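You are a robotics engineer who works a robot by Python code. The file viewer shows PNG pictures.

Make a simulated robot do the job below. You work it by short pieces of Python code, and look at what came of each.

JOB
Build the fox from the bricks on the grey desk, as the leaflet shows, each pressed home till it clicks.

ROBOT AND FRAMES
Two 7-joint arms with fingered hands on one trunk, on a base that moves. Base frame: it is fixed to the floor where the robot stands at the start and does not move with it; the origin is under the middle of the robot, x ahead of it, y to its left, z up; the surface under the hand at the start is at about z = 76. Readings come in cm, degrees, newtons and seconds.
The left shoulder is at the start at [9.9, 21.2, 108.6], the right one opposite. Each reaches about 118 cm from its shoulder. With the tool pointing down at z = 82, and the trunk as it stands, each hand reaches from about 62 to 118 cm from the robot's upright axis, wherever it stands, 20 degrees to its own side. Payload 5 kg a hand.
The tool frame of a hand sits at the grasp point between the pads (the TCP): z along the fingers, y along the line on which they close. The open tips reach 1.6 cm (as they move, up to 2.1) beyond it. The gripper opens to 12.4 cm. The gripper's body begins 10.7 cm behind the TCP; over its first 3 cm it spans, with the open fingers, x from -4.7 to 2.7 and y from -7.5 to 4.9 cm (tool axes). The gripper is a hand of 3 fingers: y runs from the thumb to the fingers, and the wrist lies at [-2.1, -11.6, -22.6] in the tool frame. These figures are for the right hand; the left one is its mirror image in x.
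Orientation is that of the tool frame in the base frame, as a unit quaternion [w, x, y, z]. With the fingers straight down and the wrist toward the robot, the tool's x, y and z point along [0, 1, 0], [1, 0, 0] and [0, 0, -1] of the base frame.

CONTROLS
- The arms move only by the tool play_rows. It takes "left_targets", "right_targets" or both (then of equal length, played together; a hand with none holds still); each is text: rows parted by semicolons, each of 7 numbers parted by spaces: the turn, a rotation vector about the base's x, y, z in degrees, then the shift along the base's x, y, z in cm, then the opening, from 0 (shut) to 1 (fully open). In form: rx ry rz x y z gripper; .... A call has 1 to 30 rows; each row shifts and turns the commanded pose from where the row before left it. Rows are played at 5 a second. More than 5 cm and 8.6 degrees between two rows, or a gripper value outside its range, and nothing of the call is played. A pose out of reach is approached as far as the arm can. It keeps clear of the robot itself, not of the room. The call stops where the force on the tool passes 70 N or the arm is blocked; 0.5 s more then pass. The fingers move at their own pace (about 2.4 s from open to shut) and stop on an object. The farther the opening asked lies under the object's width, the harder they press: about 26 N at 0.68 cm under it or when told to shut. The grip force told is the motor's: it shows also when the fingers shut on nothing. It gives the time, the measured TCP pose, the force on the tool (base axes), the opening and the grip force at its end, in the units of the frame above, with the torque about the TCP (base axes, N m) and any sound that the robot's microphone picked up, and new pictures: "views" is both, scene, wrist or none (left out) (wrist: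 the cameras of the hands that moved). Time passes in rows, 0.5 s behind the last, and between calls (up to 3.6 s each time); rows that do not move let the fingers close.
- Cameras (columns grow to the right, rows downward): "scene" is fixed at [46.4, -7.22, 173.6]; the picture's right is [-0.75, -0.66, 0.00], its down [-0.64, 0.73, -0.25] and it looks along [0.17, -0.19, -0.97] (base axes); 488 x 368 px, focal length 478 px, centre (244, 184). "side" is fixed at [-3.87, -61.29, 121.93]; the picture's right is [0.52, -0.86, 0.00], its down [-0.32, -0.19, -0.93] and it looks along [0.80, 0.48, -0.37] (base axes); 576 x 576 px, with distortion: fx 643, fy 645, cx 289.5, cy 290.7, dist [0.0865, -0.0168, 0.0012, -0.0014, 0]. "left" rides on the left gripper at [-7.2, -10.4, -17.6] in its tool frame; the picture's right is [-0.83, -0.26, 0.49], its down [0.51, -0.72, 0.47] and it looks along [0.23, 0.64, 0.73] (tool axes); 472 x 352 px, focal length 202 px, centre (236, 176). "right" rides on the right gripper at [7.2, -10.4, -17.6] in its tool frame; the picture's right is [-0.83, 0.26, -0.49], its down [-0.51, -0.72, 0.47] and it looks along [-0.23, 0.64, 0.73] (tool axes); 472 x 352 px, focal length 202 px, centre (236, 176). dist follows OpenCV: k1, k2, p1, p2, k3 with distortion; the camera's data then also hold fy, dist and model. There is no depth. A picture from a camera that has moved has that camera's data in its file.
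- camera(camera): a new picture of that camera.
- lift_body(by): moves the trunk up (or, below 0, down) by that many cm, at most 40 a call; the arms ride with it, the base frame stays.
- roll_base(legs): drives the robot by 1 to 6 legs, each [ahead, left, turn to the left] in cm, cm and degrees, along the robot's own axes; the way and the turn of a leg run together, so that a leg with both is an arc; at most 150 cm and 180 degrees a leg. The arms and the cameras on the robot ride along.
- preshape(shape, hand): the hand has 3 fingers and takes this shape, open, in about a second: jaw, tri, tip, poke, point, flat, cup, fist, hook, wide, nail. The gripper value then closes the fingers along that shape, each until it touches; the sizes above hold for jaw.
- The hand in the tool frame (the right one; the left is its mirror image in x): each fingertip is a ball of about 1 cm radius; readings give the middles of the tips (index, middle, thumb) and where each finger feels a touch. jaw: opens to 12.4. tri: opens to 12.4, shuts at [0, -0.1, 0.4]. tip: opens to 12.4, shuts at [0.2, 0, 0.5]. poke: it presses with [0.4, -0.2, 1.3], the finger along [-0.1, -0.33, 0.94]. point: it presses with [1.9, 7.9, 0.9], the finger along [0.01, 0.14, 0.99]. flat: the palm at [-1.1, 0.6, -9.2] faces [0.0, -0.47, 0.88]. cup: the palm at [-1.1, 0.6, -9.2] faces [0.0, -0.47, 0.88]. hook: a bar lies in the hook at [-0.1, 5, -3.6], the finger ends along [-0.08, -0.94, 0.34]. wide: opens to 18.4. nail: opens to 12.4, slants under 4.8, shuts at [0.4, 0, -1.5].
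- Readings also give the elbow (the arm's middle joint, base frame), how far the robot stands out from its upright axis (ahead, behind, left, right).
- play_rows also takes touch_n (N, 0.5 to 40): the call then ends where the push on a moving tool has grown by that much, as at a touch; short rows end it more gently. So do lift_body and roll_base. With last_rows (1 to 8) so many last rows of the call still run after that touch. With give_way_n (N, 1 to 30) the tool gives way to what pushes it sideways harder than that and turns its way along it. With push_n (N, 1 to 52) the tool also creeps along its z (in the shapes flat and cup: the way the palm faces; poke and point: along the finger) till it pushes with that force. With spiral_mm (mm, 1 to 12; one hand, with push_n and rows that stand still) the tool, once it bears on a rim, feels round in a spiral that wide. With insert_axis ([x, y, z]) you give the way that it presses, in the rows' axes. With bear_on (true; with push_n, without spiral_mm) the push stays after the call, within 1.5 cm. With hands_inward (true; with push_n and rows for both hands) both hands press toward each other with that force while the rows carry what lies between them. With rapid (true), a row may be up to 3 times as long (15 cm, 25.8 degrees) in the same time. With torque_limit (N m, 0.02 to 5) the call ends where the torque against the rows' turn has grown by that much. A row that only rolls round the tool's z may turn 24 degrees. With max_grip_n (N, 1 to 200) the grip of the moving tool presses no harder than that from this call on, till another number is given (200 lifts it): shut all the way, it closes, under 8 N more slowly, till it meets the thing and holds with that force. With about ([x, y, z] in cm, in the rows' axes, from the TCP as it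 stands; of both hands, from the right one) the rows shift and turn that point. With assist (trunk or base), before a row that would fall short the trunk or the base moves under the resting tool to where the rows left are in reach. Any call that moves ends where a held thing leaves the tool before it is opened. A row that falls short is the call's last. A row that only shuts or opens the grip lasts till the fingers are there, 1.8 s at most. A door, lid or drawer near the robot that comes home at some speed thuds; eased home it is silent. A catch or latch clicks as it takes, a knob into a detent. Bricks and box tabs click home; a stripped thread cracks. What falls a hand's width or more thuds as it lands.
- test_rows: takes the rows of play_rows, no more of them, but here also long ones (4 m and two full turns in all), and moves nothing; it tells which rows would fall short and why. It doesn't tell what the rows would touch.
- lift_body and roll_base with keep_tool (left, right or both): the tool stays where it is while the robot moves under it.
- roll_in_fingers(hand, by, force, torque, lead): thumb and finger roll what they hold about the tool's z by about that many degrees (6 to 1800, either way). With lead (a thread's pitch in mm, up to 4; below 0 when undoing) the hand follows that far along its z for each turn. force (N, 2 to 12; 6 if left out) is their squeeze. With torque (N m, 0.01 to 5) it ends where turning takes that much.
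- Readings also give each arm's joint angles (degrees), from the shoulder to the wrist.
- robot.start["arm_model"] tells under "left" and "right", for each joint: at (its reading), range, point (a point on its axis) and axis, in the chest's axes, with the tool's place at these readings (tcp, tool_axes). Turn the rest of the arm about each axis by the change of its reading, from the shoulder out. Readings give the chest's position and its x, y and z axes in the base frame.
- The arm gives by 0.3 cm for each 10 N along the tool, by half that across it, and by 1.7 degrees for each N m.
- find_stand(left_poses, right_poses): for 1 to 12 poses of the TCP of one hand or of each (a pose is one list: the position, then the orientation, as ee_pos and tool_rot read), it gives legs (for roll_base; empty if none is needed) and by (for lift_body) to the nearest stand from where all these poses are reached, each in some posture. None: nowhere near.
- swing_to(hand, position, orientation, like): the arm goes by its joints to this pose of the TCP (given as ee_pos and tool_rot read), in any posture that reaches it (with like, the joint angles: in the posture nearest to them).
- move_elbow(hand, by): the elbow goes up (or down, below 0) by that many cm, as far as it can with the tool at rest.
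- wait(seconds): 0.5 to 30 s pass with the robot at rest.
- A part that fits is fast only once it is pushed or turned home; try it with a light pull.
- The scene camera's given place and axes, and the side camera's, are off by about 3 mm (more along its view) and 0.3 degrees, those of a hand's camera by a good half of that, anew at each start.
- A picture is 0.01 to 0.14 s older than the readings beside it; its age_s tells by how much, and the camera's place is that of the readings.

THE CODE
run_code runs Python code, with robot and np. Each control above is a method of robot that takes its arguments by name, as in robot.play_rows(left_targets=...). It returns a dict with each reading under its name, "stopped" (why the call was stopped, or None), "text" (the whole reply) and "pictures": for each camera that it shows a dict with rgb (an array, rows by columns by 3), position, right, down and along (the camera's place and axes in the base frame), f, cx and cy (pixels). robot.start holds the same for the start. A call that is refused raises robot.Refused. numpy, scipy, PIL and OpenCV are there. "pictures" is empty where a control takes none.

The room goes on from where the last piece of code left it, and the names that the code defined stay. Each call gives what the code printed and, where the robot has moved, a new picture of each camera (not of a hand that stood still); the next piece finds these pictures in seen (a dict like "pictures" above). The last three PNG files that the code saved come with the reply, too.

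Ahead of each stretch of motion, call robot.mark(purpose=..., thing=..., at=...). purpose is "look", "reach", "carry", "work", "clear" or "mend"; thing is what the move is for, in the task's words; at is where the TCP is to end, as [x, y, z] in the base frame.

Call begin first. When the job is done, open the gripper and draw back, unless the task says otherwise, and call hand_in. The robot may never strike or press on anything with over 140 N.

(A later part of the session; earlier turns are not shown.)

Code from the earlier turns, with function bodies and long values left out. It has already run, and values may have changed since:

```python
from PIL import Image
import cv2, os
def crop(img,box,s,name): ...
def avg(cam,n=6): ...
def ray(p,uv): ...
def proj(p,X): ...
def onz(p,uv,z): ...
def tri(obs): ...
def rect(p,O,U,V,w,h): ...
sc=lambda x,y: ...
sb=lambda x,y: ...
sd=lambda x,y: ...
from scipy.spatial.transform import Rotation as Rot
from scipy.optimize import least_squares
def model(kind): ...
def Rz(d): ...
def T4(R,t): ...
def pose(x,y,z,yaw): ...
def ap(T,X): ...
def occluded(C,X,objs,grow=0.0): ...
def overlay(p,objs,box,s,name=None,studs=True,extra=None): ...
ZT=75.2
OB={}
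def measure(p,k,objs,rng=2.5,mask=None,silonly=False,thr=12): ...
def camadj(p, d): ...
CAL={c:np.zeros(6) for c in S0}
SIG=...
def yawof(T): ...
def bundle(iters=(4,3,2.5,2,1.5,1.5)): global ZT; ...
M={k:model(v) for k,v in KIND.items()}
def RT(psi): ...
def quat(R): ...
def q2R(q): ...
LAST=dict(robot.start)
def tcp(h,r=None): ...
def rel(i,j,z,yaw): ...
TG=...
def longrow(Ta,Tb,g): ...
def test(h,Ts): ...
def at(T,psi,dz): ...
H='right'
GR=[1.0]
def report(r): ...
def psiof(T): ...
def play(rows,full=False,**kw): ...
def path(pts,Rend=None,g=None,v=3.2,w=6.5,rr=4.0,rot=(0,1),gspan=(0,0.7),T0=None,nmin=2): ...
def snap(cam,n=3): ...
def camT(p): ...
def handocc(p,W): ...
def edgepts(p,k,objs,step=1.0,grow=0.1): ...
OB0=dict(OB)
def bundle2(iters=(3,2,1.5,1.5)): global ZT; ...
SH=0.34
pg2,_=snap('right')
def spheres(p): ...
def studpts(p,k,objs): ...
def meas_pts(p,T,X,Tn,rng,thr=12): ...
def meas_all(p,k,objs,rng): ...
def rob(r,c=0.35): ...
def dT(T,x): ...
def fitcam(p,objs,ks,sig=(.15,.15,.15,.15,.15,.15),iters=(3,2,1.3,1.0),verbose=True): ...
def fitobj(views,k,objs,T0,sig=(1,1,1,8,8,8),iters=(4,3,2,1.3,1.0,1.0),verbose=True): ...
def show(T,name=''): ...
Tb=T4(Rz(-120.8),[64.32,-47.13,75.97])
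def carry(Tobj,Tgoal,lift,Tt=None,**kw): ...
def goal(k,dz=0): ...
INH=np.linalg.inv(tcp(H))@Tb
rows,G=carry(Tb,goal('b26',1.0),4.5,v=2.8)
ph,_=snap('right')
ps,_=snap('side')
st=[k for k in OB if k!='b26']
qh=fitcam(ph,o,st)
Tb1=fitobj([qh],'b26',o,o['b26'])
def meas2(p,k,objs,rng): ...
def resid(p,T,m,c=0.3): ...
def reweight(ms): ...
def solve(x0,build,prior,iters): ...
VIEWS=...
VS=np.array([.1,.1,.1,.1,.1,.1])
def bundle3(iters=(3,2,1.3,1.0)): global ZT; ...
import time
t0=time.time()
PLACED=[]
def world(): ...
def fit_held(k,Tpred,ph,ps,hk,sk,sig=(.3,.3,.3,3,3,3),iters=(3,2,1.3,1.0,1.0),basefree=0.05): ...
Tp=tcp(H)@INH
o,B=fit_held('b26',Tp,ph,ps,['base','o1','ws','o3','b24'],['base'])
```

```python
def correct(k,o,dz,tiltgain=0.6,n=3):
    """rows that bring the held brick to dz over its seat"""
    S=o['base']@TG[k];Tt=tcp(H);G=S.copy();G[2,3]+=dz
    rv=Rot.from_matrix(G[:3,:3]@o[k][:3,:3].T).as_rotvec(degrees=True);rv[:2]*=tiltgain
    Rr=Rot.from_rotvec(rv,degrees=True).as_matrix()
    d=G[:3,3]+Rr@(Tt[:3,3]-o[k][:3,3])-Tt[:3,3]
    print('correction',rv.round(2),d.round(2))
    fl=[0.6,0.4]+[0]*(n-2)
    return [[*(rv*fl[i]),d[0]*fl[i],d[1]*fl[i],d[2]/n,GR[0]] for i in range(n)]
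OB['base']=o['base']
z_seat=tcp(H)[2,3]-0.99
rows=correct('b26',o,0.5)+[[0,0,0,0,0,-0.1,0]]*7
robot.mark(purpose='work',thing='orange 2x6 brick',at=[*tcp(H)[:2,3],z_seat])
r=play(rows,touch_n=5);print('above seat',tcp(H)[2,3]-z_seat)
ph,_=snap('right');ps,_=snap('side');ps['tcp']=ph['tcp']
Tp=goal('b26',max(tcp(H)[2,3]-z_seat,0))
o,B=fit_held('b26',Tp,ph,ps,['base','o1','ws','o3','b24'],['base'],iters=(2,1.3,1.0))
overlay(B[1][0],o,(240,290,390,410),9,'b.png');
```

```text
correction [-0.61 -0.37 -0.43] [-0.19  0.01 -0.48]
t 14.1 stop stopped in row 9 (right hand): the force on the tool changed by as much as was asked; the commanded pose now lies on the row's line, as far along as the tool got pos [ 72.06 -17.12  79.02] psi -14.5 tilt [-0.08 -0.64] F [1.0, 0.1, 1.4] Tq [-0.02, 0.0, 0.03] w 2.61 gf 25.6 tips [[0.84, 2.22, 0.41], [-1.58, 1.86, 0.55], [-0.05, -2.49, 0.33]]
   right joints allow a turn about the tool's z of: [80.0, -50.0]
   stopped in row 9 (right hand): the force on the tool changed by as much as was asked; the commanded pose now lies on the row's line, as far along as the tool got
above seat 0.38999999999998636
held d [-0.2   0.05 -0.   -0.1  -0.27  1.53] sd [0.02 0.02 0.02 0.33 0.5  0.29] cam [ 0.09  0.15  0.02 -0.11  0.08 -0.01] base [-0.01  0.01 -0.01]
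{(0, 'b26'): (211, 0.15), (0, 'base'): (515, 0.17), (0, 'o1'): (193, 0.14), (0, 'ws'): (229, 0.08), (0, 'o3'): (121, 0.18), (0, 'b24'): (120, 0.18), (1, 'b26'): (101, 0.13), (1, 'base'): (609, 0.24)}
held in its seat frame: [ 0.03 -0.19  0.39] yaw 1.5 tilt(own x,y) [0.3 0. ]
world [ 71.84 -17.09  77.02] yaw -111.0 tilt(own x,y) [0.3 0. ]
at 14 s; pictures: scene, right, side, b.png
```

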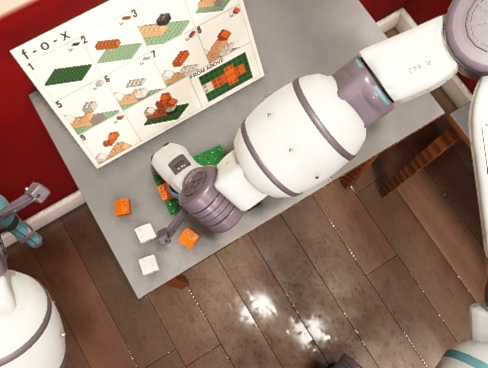

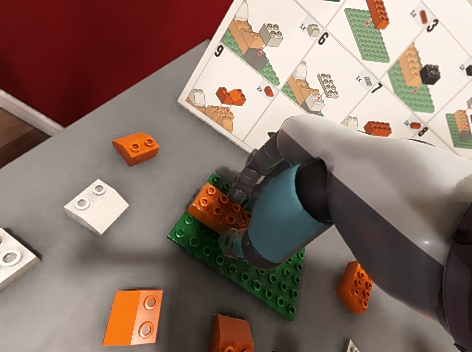

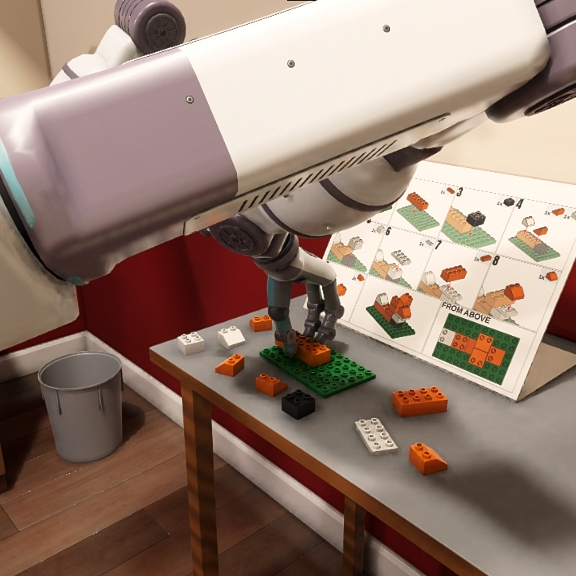

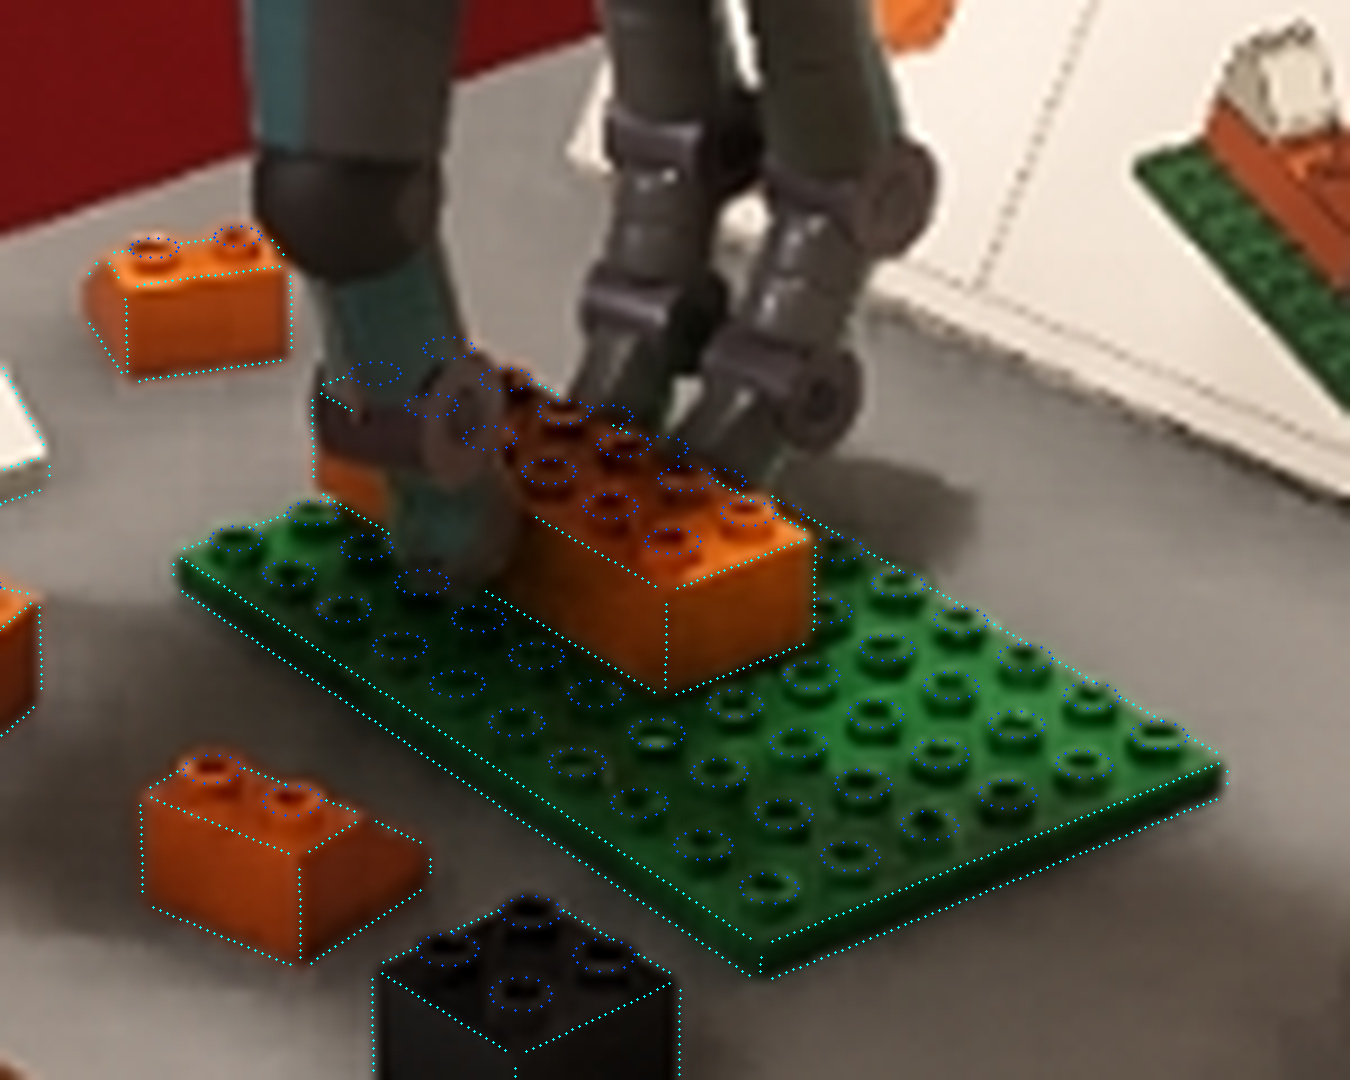

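```python
rows=correct('b26',o,0.42,tiltgain=0,n=2)
r=play(rows)
def check(k,dz,hk,sk,box=(240,290,390,410),hb=(140,150,330,330),Tp=None,**kw):
    global ph,ps
    ph,_=snap('right');ps,_=snap('side');ps['tcp']=ph['tcp']
    o,B=fit_held(k,goal(k,dz) if Tp is None else Tp,ph,ps,hk,sk,**kw)
    a=overlay(B[0][0],o,hb,6);b=overlay(B[1][0],o,box,8)
    Image.fromarray(a).save('a.png');Image.fromarray(b).save('b.png')
    return o
o=check('b26',0.4,['base','o1','ws','o3','b24'],['base'],iters=(2,1.3,1.0))
os.remove('a.png');os.remove('b.png')
```

```text
correction [ 0.    0.   -1.54] [ 0.19 -0.05  0.03]
t 14.9 stop None pos [ 72.35 -17.27  79.04] psi -16.0 tilt [-0.6  -0.16] F [-0.2, -1.2, -0.9] Tq [0.03, -0.02, 0.01] w 2.58 gf 26.1 tips [[0.84, 2.22, 0.41], [-1.58, 1.86, 0.55], [-0.05, -2.49, 0.33]]
   right joints allow a turn about the tool's z of: [80.0, -60.0]
held d [ 0.03 -0.05 -0.07  0.15  0.11 -0.06] sd [0.02 0.02 0.03 0.35 0.52 0.3 ] cam [ 0.03  0.17  0.04 -0.04 -0.07 -0.08] base [ 0.04 -0.03 -0.08]
{(0, 'b26'): (220, 0.14), (0, 'base'): (501, 0.18), (0, 'o1'): (203, 0.13), (0, 'ws'): (257, 0.09), (0, 'o3'): (128, 0.18), (0, 'b24'): (120, 0.2), (1, 'b26'): (94, 0.15), (1, 'base'): (616, 0.22)}
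held in its seat frame: [ 0.02 -0.    0.33] yaw 0.0 tilt(own x,y) [-0.2  0.1]
world [ 72.07 -17.19  76.96] yaw -112.6 tilt(own x,y) [-0.2  0.1]
at 15 s; pictures: scene, side
```

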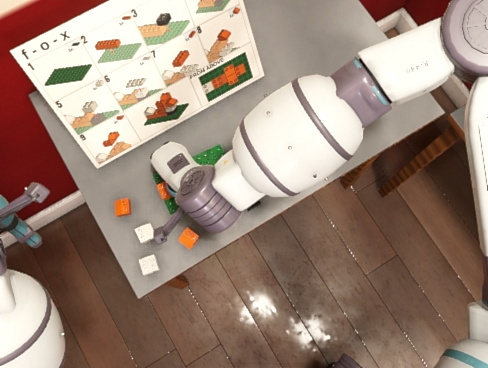

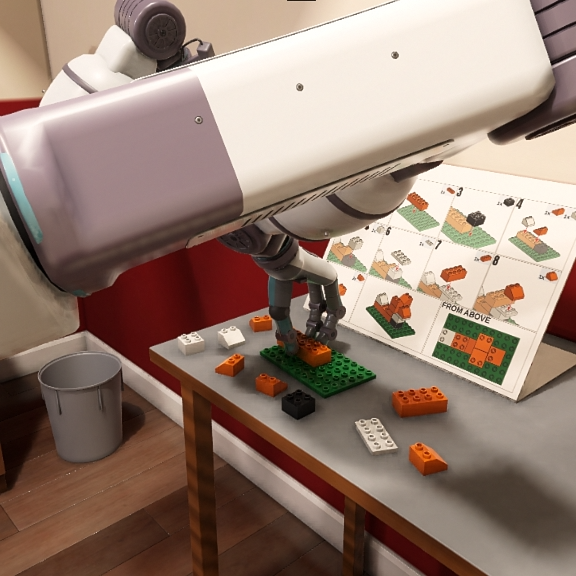

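```python
r=play([[0,0,0,0,0,0,0]]*8,push_n=35,spiral_mm=2,insert_axis=[0,0,-1],full=True)
o=check('b26',0.1,['base','o1','ws','o3','b24'],['base'],iters=(2.5,2,1.3,1.0))
```

```text
t 32.0 stop None pos [ 72.11 -17.45  78.95] psi -16.0 tilt [-0.6  -0.16] F [-0.6, -0.6, 0.3] Tq [0.01, 0.01, 0.01] w 2.55 gf 25.7 tips [[0.89, 2.07, 0.37], [-1.43, 1.85, 0.5], [0.11, -2.59, 0.29]]
t: 32.0
left_ee_pos: [84.24, 6.96, 100.51]
left_tool_rot: [0.0, 0.708, 0.707, 0.0]
left_contact_force: [-0.2, 1.1, 0.7]
left_mean force: [0.03, 0.07, -0.01]
left_ft_torque: [-0.02, 0.02, 0.0]
left_width: 12.4
left_grasp_force: 0.0
left_shape: jaw
left_fingertips: [[-0.84, 7.1, 0.41], [1.68, 7.1, 0.53], [0.03, -7.21, 0.19]]
left_joint angles: [97.3, 10.6, -25.8, 98.5, 21.3, -115.1, 29.9]
left_elbow: [52.87, 28.56, 88.96]
right_ee_pos: [72.11, -17.45, 78.95]
right_tool_rot: [0.005, 0.799, 0.602, -0.002]
right_contact_force: [-0.6, -0.6, 0.3]
right_mean force: [-0.29, -0.33, 4.05]
right_ft_torque: [0.01, 0.01, 0.01]
right_width: 2.55
right_grasp_force: 25.7
right_shape: jaw
right_fingertips: [[0.89, 2.07, 0.37], [-1.43, 1.85, 0.5], [0.11, -2.59, 0.29]]
right_touch: [[0.93, 1.5, 0.43], [-1.4, 1.18, 0.49], [0.04, -1.83, 0.25]]
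right_joint angles: [-28.9, 137.1, 49.8, 121.6, 53.3, -66.6, 105.7]
right_elbow: [44.37, -51.73, 122.02]
right joints allow a turn about the tool's z of: [80.0, -50.0]
the right tool went since the first touch: [-0.04, -0.09, 0.02]
trunk travel left (down, up): [-27.7, 28.7]
robot x, y, heading: [-0.24, -0.22, -0.1]
stands out: [93.8, 29.7, 36.5, 61.0]
chest position: [8.22, -0.03, 109.73]
chest axes: [[0.8073, 0.0, -0.5902], [0.0, 1.0, 0.0], [0.5902, 0.0, 0.8073]]
held d [-0.06 -0.1   0.16 -0.51  0.14 -0.35] sd [0.02 0.02 0.03 0.37 0.49 0.31] cam [-0.05  0.02  0.06 -0.09  0.06 -0.05] base [-0.08 -0.05 -0.28]
{(0, 'b26'): (214, 0.16), (0, 'base'): (499, 0.17), (0, 'o1'): (199, 0.14), (0, 'ws'): (241, 0.09), (0, 'o3'): (125, 0.13), (0, 'b24'): (111, 0.18), (1, 'b26'): (96, 0.13), (1, 'base'): (604, 0.23)}
held in its seat frame: [0.04 0.02 0.26] yaw -0.1 tilt(own x,y) [ 0.1 -0.5]
world [ 71.97 -17.23  76.89] yaw -112.9 tilt(own x,y) [ 0.1 -0.5]
at 32 s; pictures: scene, side, a.png, b.png
```

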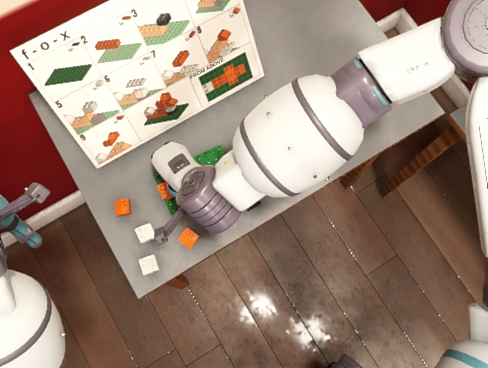

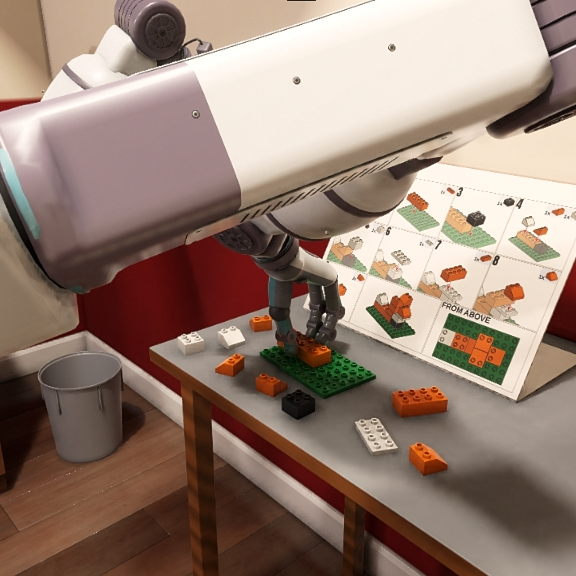

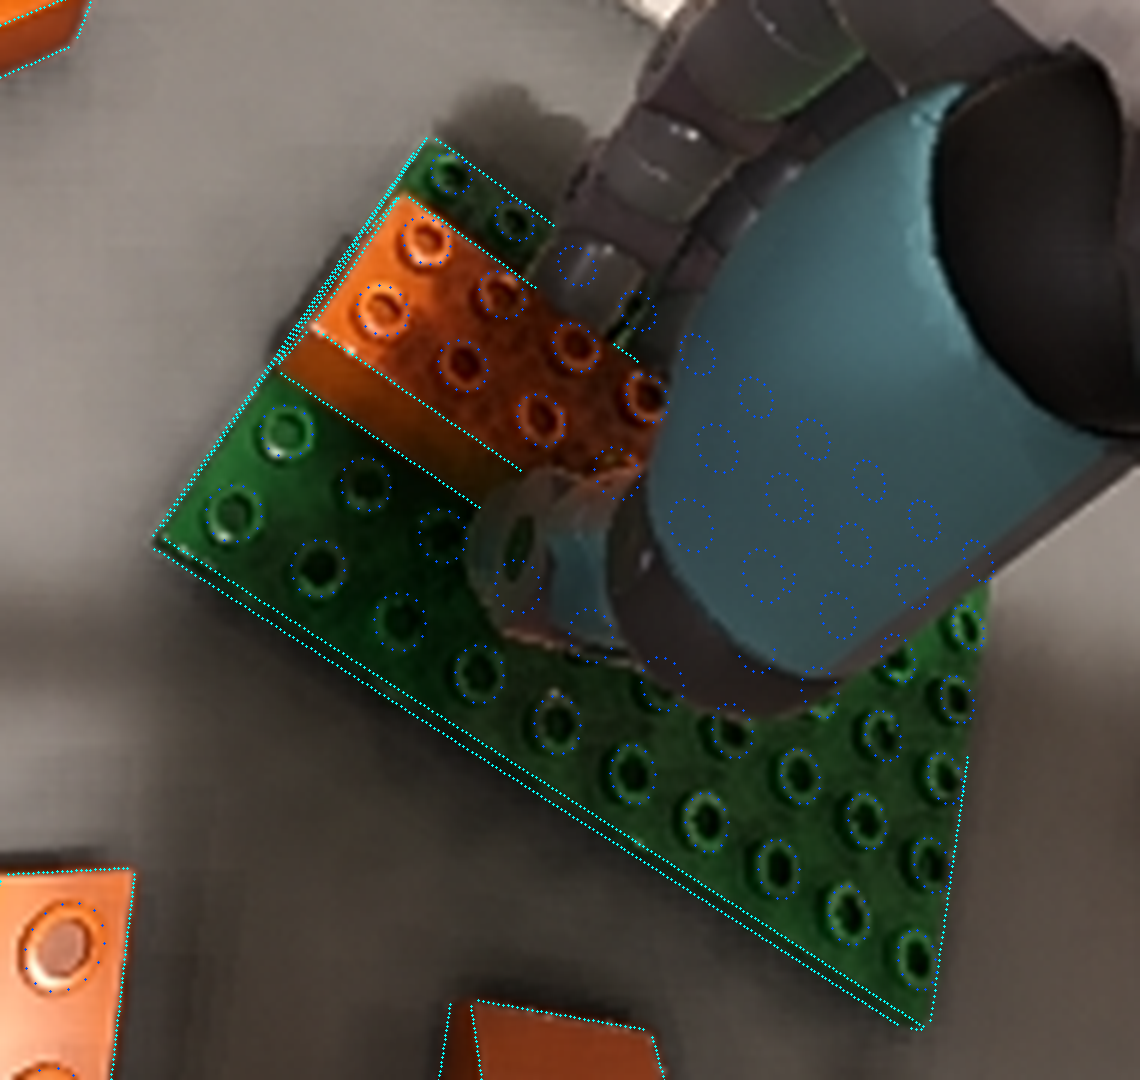

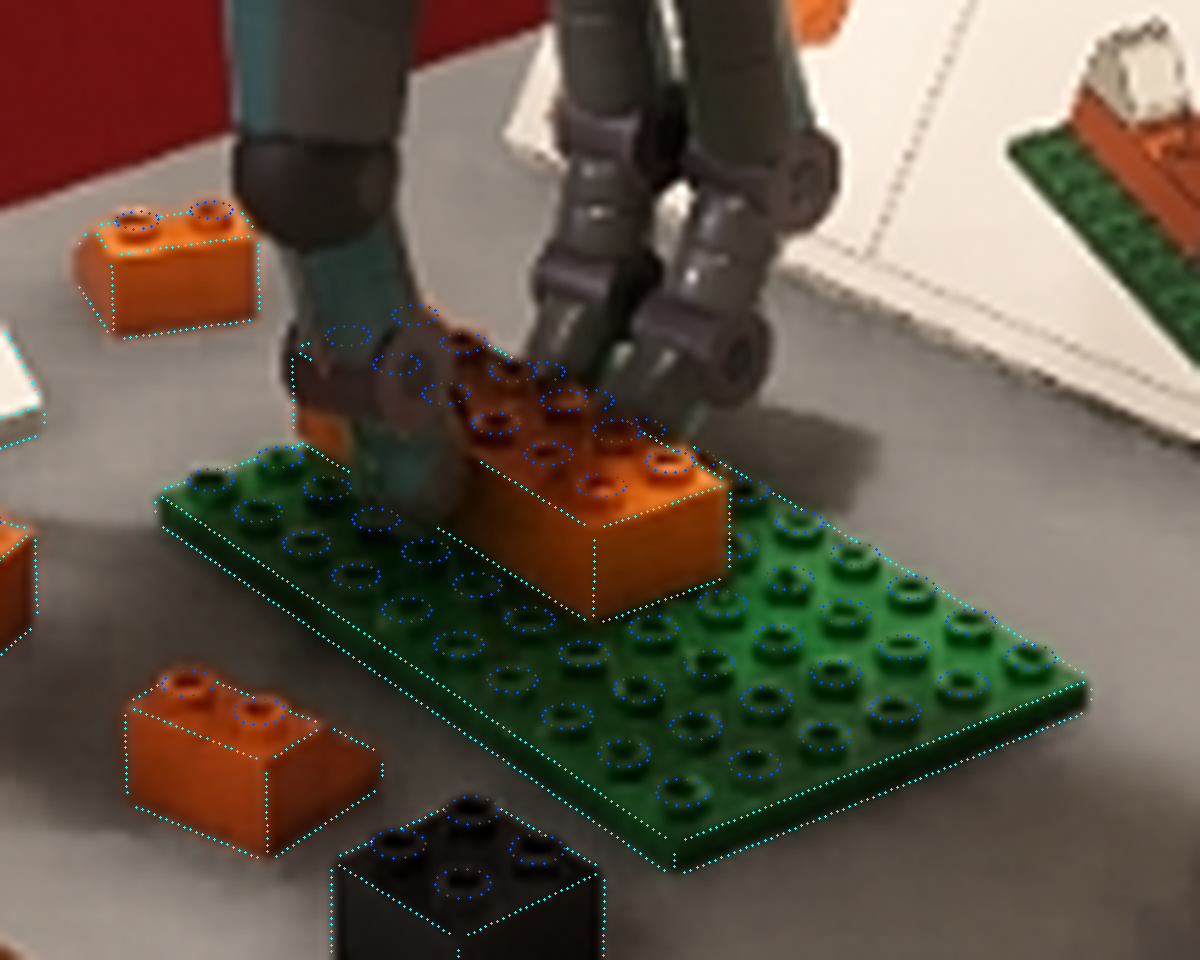

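```python
OB['base']=o['base']
r=play([[0,0,0,0,0,0,0]]*7,push_n=32,insert_axis=[0,0,-1],full=True)
o=check('b26',0.1,['base','o1','ws','o3','b24'],['base'],iters=(2.5,2,1.3,1.0))
```

```text
t 33.6 stop None pos [ 72.21 -17.31  78.64] psi -16.1 tilt [-0.5  -0.67] F [-2.1, -3.9, 31.6] Tq [-0.04, 0.09, -0.09] w 2.63 gf 26.2 tips [[0.89, 2.07, 0.37], [-1.49, 1.73, 0.39], [0.01, -2.61, 0.27]]
t: 33.6
left_ee_pos: [84.0, 6.86, 100.8]
left_tool_rot: [0.001, 0.708, 0.707, 0.0]
left_contact_force: [0.1, 0.6, 0.8]
left_mean force: [-0.08, -0.25, -0.03]
left_ft_torque: [-0.03, 0.0, 0.02]
left_width: 12.4
left_grasp_force: 0.1
left_shape: jaw
left_fingertips: [[-0.84, 7.1, 0.41], [1.68, 7.1, 0.53], [0.03, -7.21, 0.19]]
left_joint angles: [97.3, 10.6, -25.8, 98.5, 21.3, -115.1, 29.9]
left_elbow: [53.11, 28.23, 88.7]
right_ee_pos: [72.21, -17.31, 78.64]
right_tool_rot: [0.007, 0.799, 0.601, 0.002]
right_contact_force: [-2.1, -3.9, 31.6]
right_mean force: [-1.49, -2.62, 22.53]
right_ft_torque: [-0.04, 0.09, -0.09]
right_width: 2.63
right_grasp_force: 26.2
right_shape: jaw
right_fingertips: [[0.89, 2.07, 0.37], [-1.49, 1.73, 0.39], [0.01, -2.61, 0.27]]
right_touch: [[0.9, 1.45, 0.44], [-1.35, 1.25, 0.4], [-0.11, -1.78, 0.31]]
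right_joint angles: [-29.4, 137.4, 49.7, 121.3, 52.4, -66.5, 106.4]
right_elbow: [44.63, -51.6, 121.83]
right joints allow a turn about the tool's z of: [80.0, -60.0]
trunk travel left (down, up): [-27.7, 28.7]
robot x, y, heading: [-0.24, -0.22, -0.1]
stands out: [93.5, 29.9, 36.5, 60.8]
chest position: [7.9, 0.03, 109.7]
chest axes: [[0.809, -0.0003, -0.5878], [0.0002, 1.0, -0.0003], [0.5878, 0.0001, 0.809]]
held d [-0.   -0.04  0.12 -0.32 -0.31  0.17] sd [0.02 0.02 0.03 0.41 0.5  0.31] cam [ 0.06  0.11  0.05 -0.1   0.11 -0.03] base [-0.01 -0.01  0.01]
{(0, 'b26'): (208, 0.15), (0, 'base'): (508, 0.19), (0, 'o1'): (195, 0.15), (0, 'ws'): (247, 0.08), (0, 'o3'): (130, 0.14), (0, 'b24'): (124, 0.17), (1, 'b26'): (92, 0.17), (1, 'base'): (597, 0.19)}
held in its seat frame: [0.02 0.02 0.22] yaw 0.2 tilt(own x,y) [ 0.4 -0.2]
world [ 71.97 -17.22  76.86] yaw -112.7 tilt(own x,y) [ 0.4 -0.2]
at 34 s; pictures: scene, side, a.png, b.png
```

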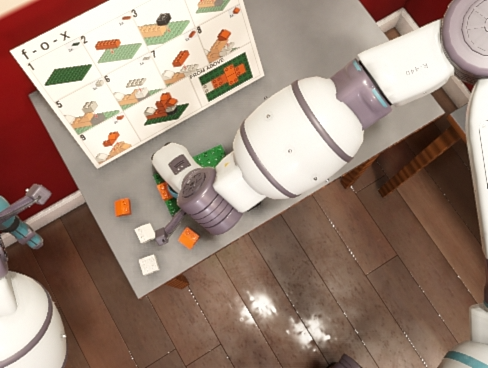

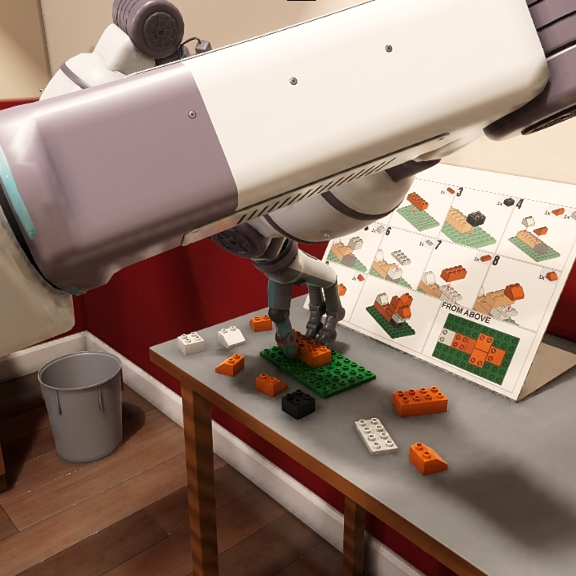

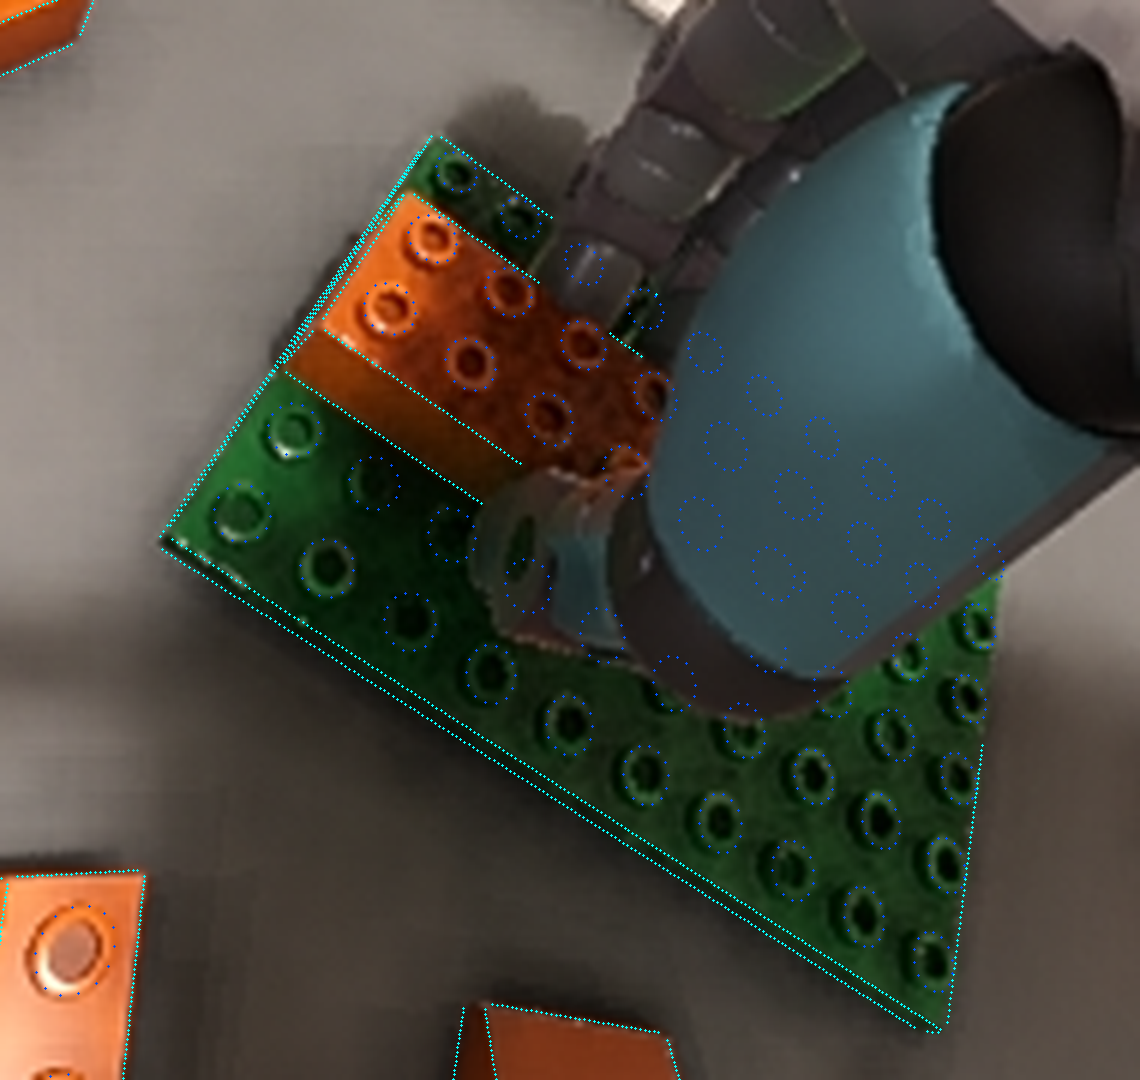

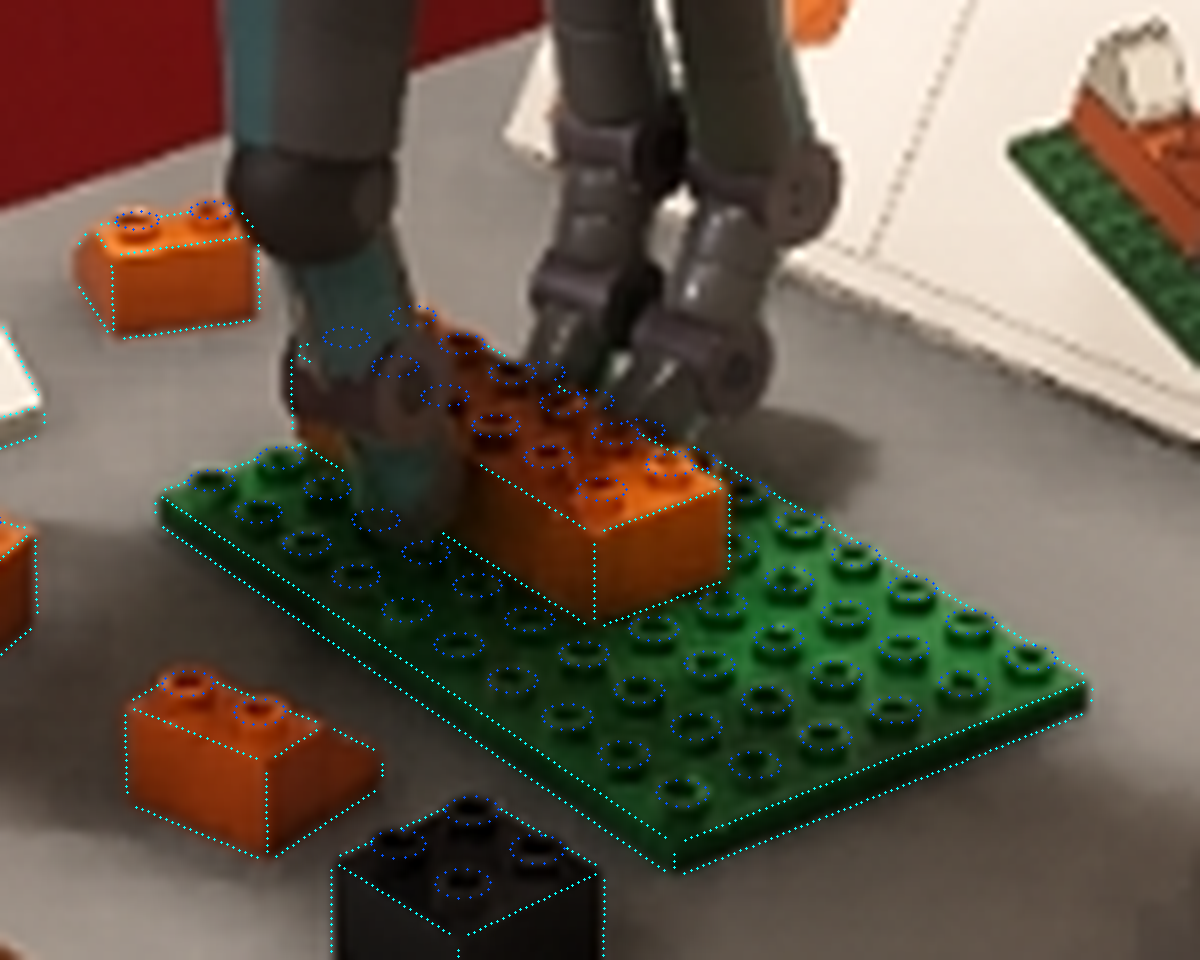

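```python
r=play([[0,0,0,0,0,0,0]]*7,push_n=46,insert_axis=[0,0,-1],full=True)
o=check('b26',0.1,['base','o1','ws','o3','b24'],['base'],iters=(2.5,2,1.3,1.0))
```

```text
t 35.2 stop None pos [ 72.09 -17.13  78.51] psi -16.3 tilt [-0.37 -0.28] F [-1.6, -4.3, 45.9] Tq [0.04, 0.58, -0.09] w 2.71 gf 25.9 tips [[0.89, 2.07, 0.37], [-1.47, 1.82, 0.5], [-0.04, -2.5, 0.35]]
t: 35.2
left_ee_pos: [83.88, 6.95, 100.94]
left_tool_rot: [0.001, 0.707, 0.707, 0.001]
left_contact_force: [0.5, 0.0, 0.1]
left_mean force: [0.08, 0.16, -0.2]
left_ft_torque: [0.02, 0.01, -0.01]
left_width: 12.4
left_grasp_force: 0.1
left_shape: jaw
left_fingertips: [[-0.84, 7.1, 0.41], [1.68, 7.1, 0.53], [0.03, -7.21, 0.19]]
left_joint angles: [97.3, 10.6, -25.8, 98.5, 21.3, -115.1, 29.9]
left_elbow: [53.11, 28.23, 88.7]
right_ee_pos: [72.09, -17.13, 78.51]
right_tool_rot: [0.004, 0.8, 0.6, 0.0]
right_contact_force: [-1.6, -4.3, 45.9]
right_mean force: [-2.02, -4.09, 42.46]
right_ft_torque: [0.04, 0.58, -0.09]
right_width: 2.71
right_grasp_force: 25.9
right_shape: jaw
right_fingertips: [[0.89, 2.07, 0.37], [-1.47, 1.82, 0.5], [-0.04, -2.5, 0.35]]
right_touch: [[0.89, 1.58, 0.43], [-1.39, 1.18, 0.38], [-0.18, -2.29, 0.79]]
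right_joint angles: [-29.6, 137.5, 49.7, 120.9, 53.0, -66.1, 106.1]
right_elbow: [44.63, -51.43, 121.86]
right joints allow a turn about the tool's z of: [80.0, -60.0]
trunk travel left (down, up): [-27.7, 28.7]
robot x, y, heading: [-0.24, -0.22, -0.1]
stands out: [93.4, 30.0, 36.5, 60.7]
chest position: [7.97, 0.01, 109.82]
chest axes: [[0.8096, -0.0004, -0.5869], [0.0001, 1.0, -0.0005], [0.5869, 0.0003, 0.8096]]
held d [ 0.   -0.06  0.03 -1.61  0.14 -0.2 ] sd [0.03 0.02 0.03 0.41 0.54 0.33] cam [ 0.01 -0.03  0.05 -0.07  0.04 -0.09] base [-0.01  0.01  0.05]
{(0, 'b26'): (216, 0.21), (0, 'base'): (496, 0.16), (0, 'o1'): (196, 0.15), (0, 'ws'): (251, 0.1), (0, 'o3'): (118, 0.1), (0, 'b24'): (105, 0.19), (1, 'b26'): (85, 0.13), (1, 'base'): (589, 0.2)}
held in its seat frame: [0.06 0.04 0.13] yaw -0.3 tilt(own x,y) [ 0.5 -1.5]
world [ 71.97 -17.25  76.76] yaw -113.0 tilt(own x,y) [ 0.5 -1.5]
at 35 s; pictures: scene, side, a.png, b.png
```

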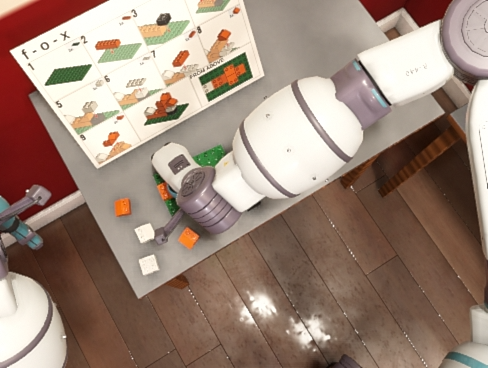

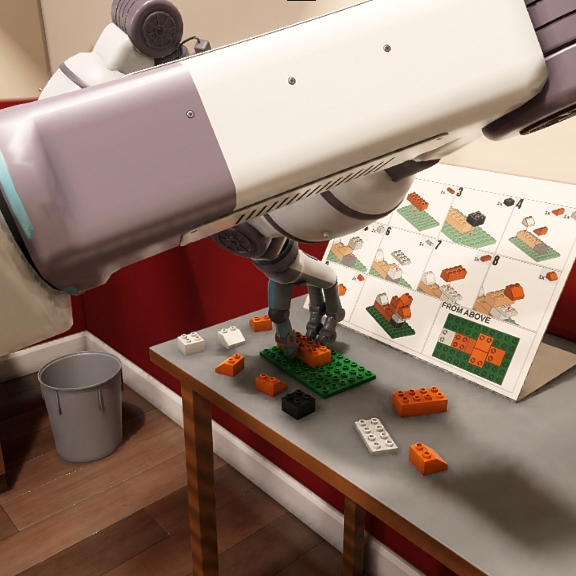

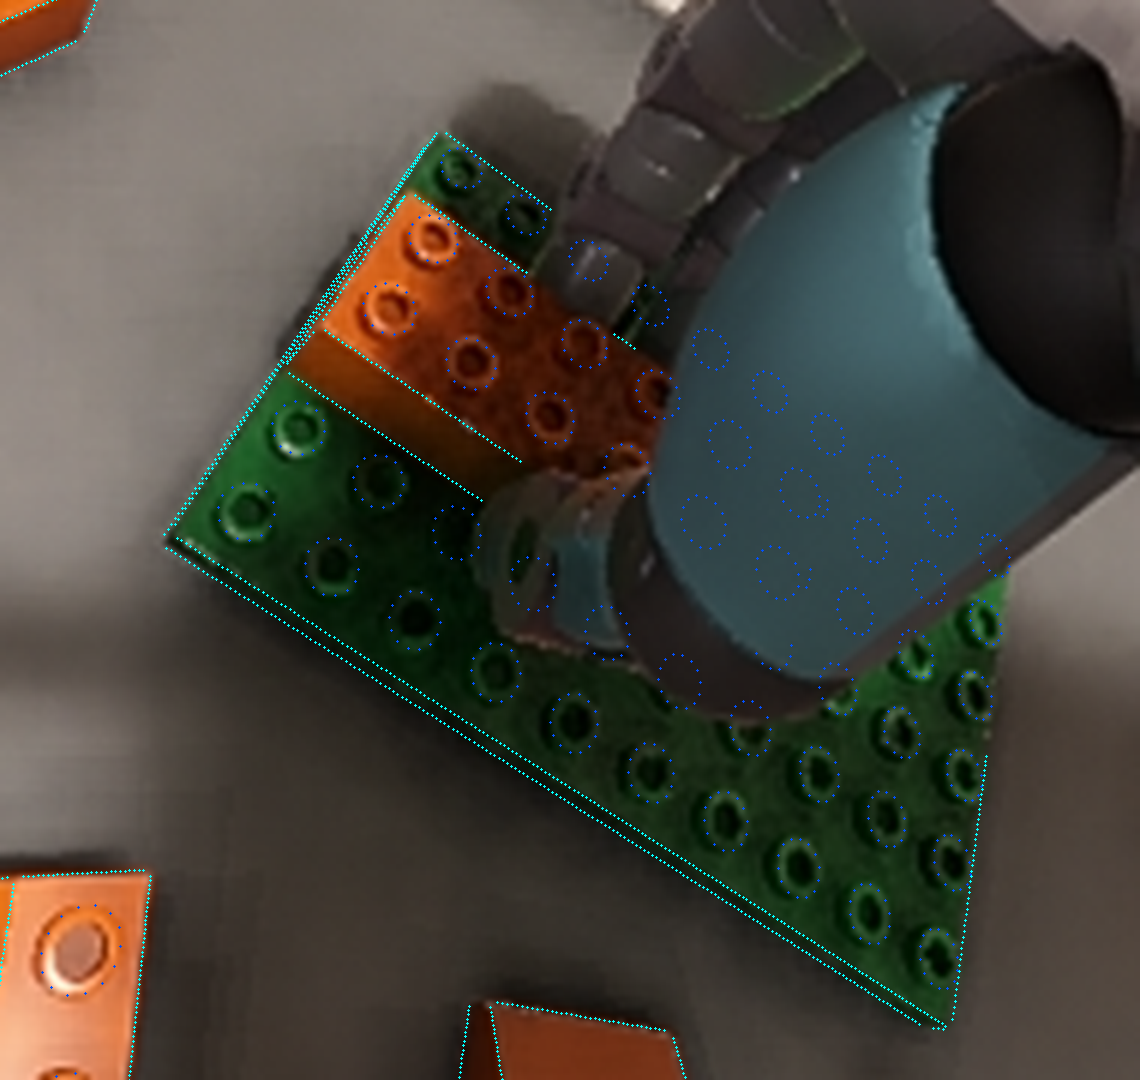

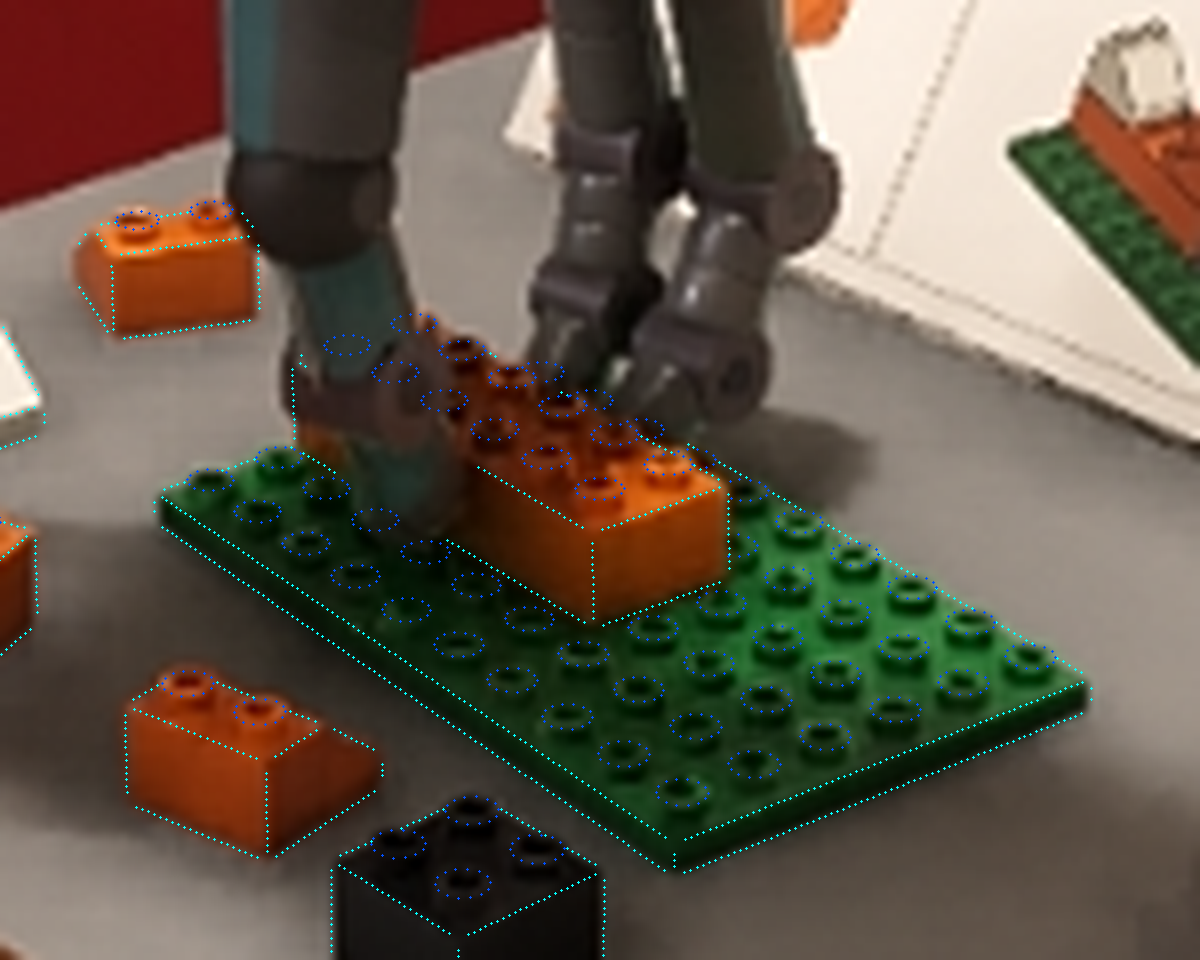

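```python
import re,json
def cmdpos():
    t=robot.test_rows(right_targets='0 0 0 0 0 0 %f'%GR[0])['text']
    tips=np.array(json.loads(re.search(r'\(base frame\): (\[\[.*\]\])',t).group(1)))
    return (tips-np.array(LAST['right_fingertips'])@tcp(H)[:3,:3].T).mean(0)
print(cmdpos(),tcp(H)[:3,3])
```

```text
[ 72.2111242  -17.33594337  76.30269638] [ 72.09 -17.13  78.51]
at 35 s; pictures: scene, side
```

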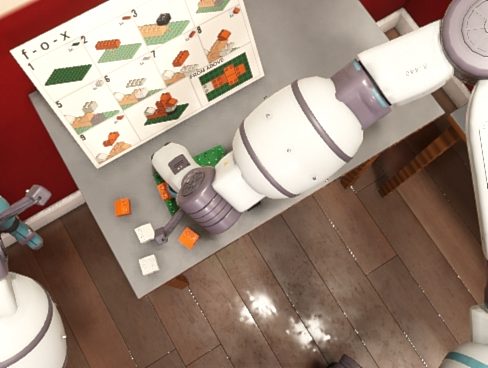

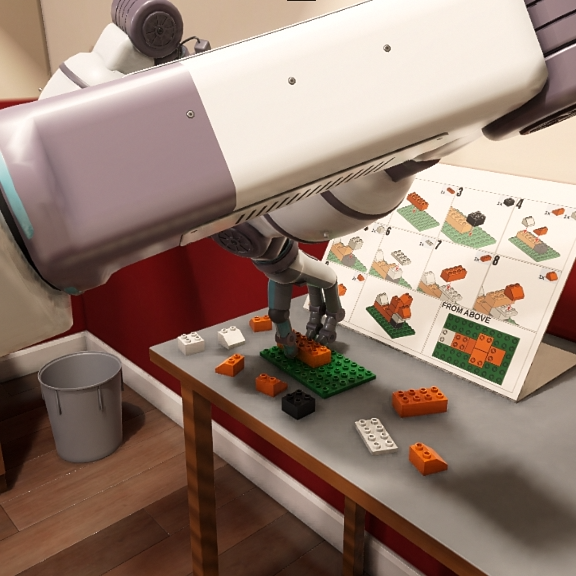

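```python
OB['base']=o['base']
S=goal('b26');pt=ap(S,[1.5,0,0])
c=cmdpos();dx,dy=pt[0]+0.1-c[0],pt[1]-c[1]
robot.mark(purpose='work',thing='orange 2x6 brick',at=[pt[0],pt[1],80.4])
rows=[[0,0,0,0,0,1.2,0],[0,0,0,0,0,1.15,0],[0,0,0,0,0,0,0.33],[0,0,0,0,0,0.9,0.33],[0,0,-1,dx*.2,dy*.2,1.2,0.33],[0,0,-1.5,dx*.4,dy*.4,0.6,0.33],[0,0,-1,dx*.4,dy*.4,0.1,0.2],[0,0,0,0,0,0,0],[0,0,0,0,0,-0.3,0]]
r=play(rows)
o=check('b26',0.15,['base','o1','ws','o3','b24'],['base'],iters=(2.5,2,1.3,1.0))
```

```text
t 39.9 stop None pos [ 71.49 -18.59  81.26] psi -19.6 tilt [-0.56 -0.4 ] F [0.4, 0.0, 0.4] Tq [0.0, 0.03, 0.0] w 0.0 gf 25.7 tips [[0.87, 0.55, 0.5], [-1.46, 0.35, 0.34], [-0.16, -0.69, 0.18]]
   right joints allow a turn about the tool's z of: [80.0, -60.0]
held d [-0.06 -0.17 -0.01 -1.14  0.59  0.54] sd [0.02 0.02 0.02 0.31 0.45 0.21] cam [ 0.   -0.   -0.01 -0.02  0.03 -0.03] base [-0.04 -0.14  0.49]
{(0, 'b26'): (318, 0.16), (0, 'base'): (575, 0.21), (0, 'o1'): (194, 0.14), (0, 'ws'): (221, 0.09), (0, 'o3'): (151, 0.23), (0, 'b24'): (73, 0.18), (1, 'b26'): (128, 0.14), (1, 'base'): (637, 0.19)}
held in its seat frame: [0.03 0.02 0.14] yaw 0.1 tilt(own x,y) [-0.1 -1.3]
world [ 71.9  -17.35  76.77] yaw -112.2 tilt(own x,y) [-0.1 -1.3]
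at 40 s; pictures: scene, right, left, side, a.png, b.png
```

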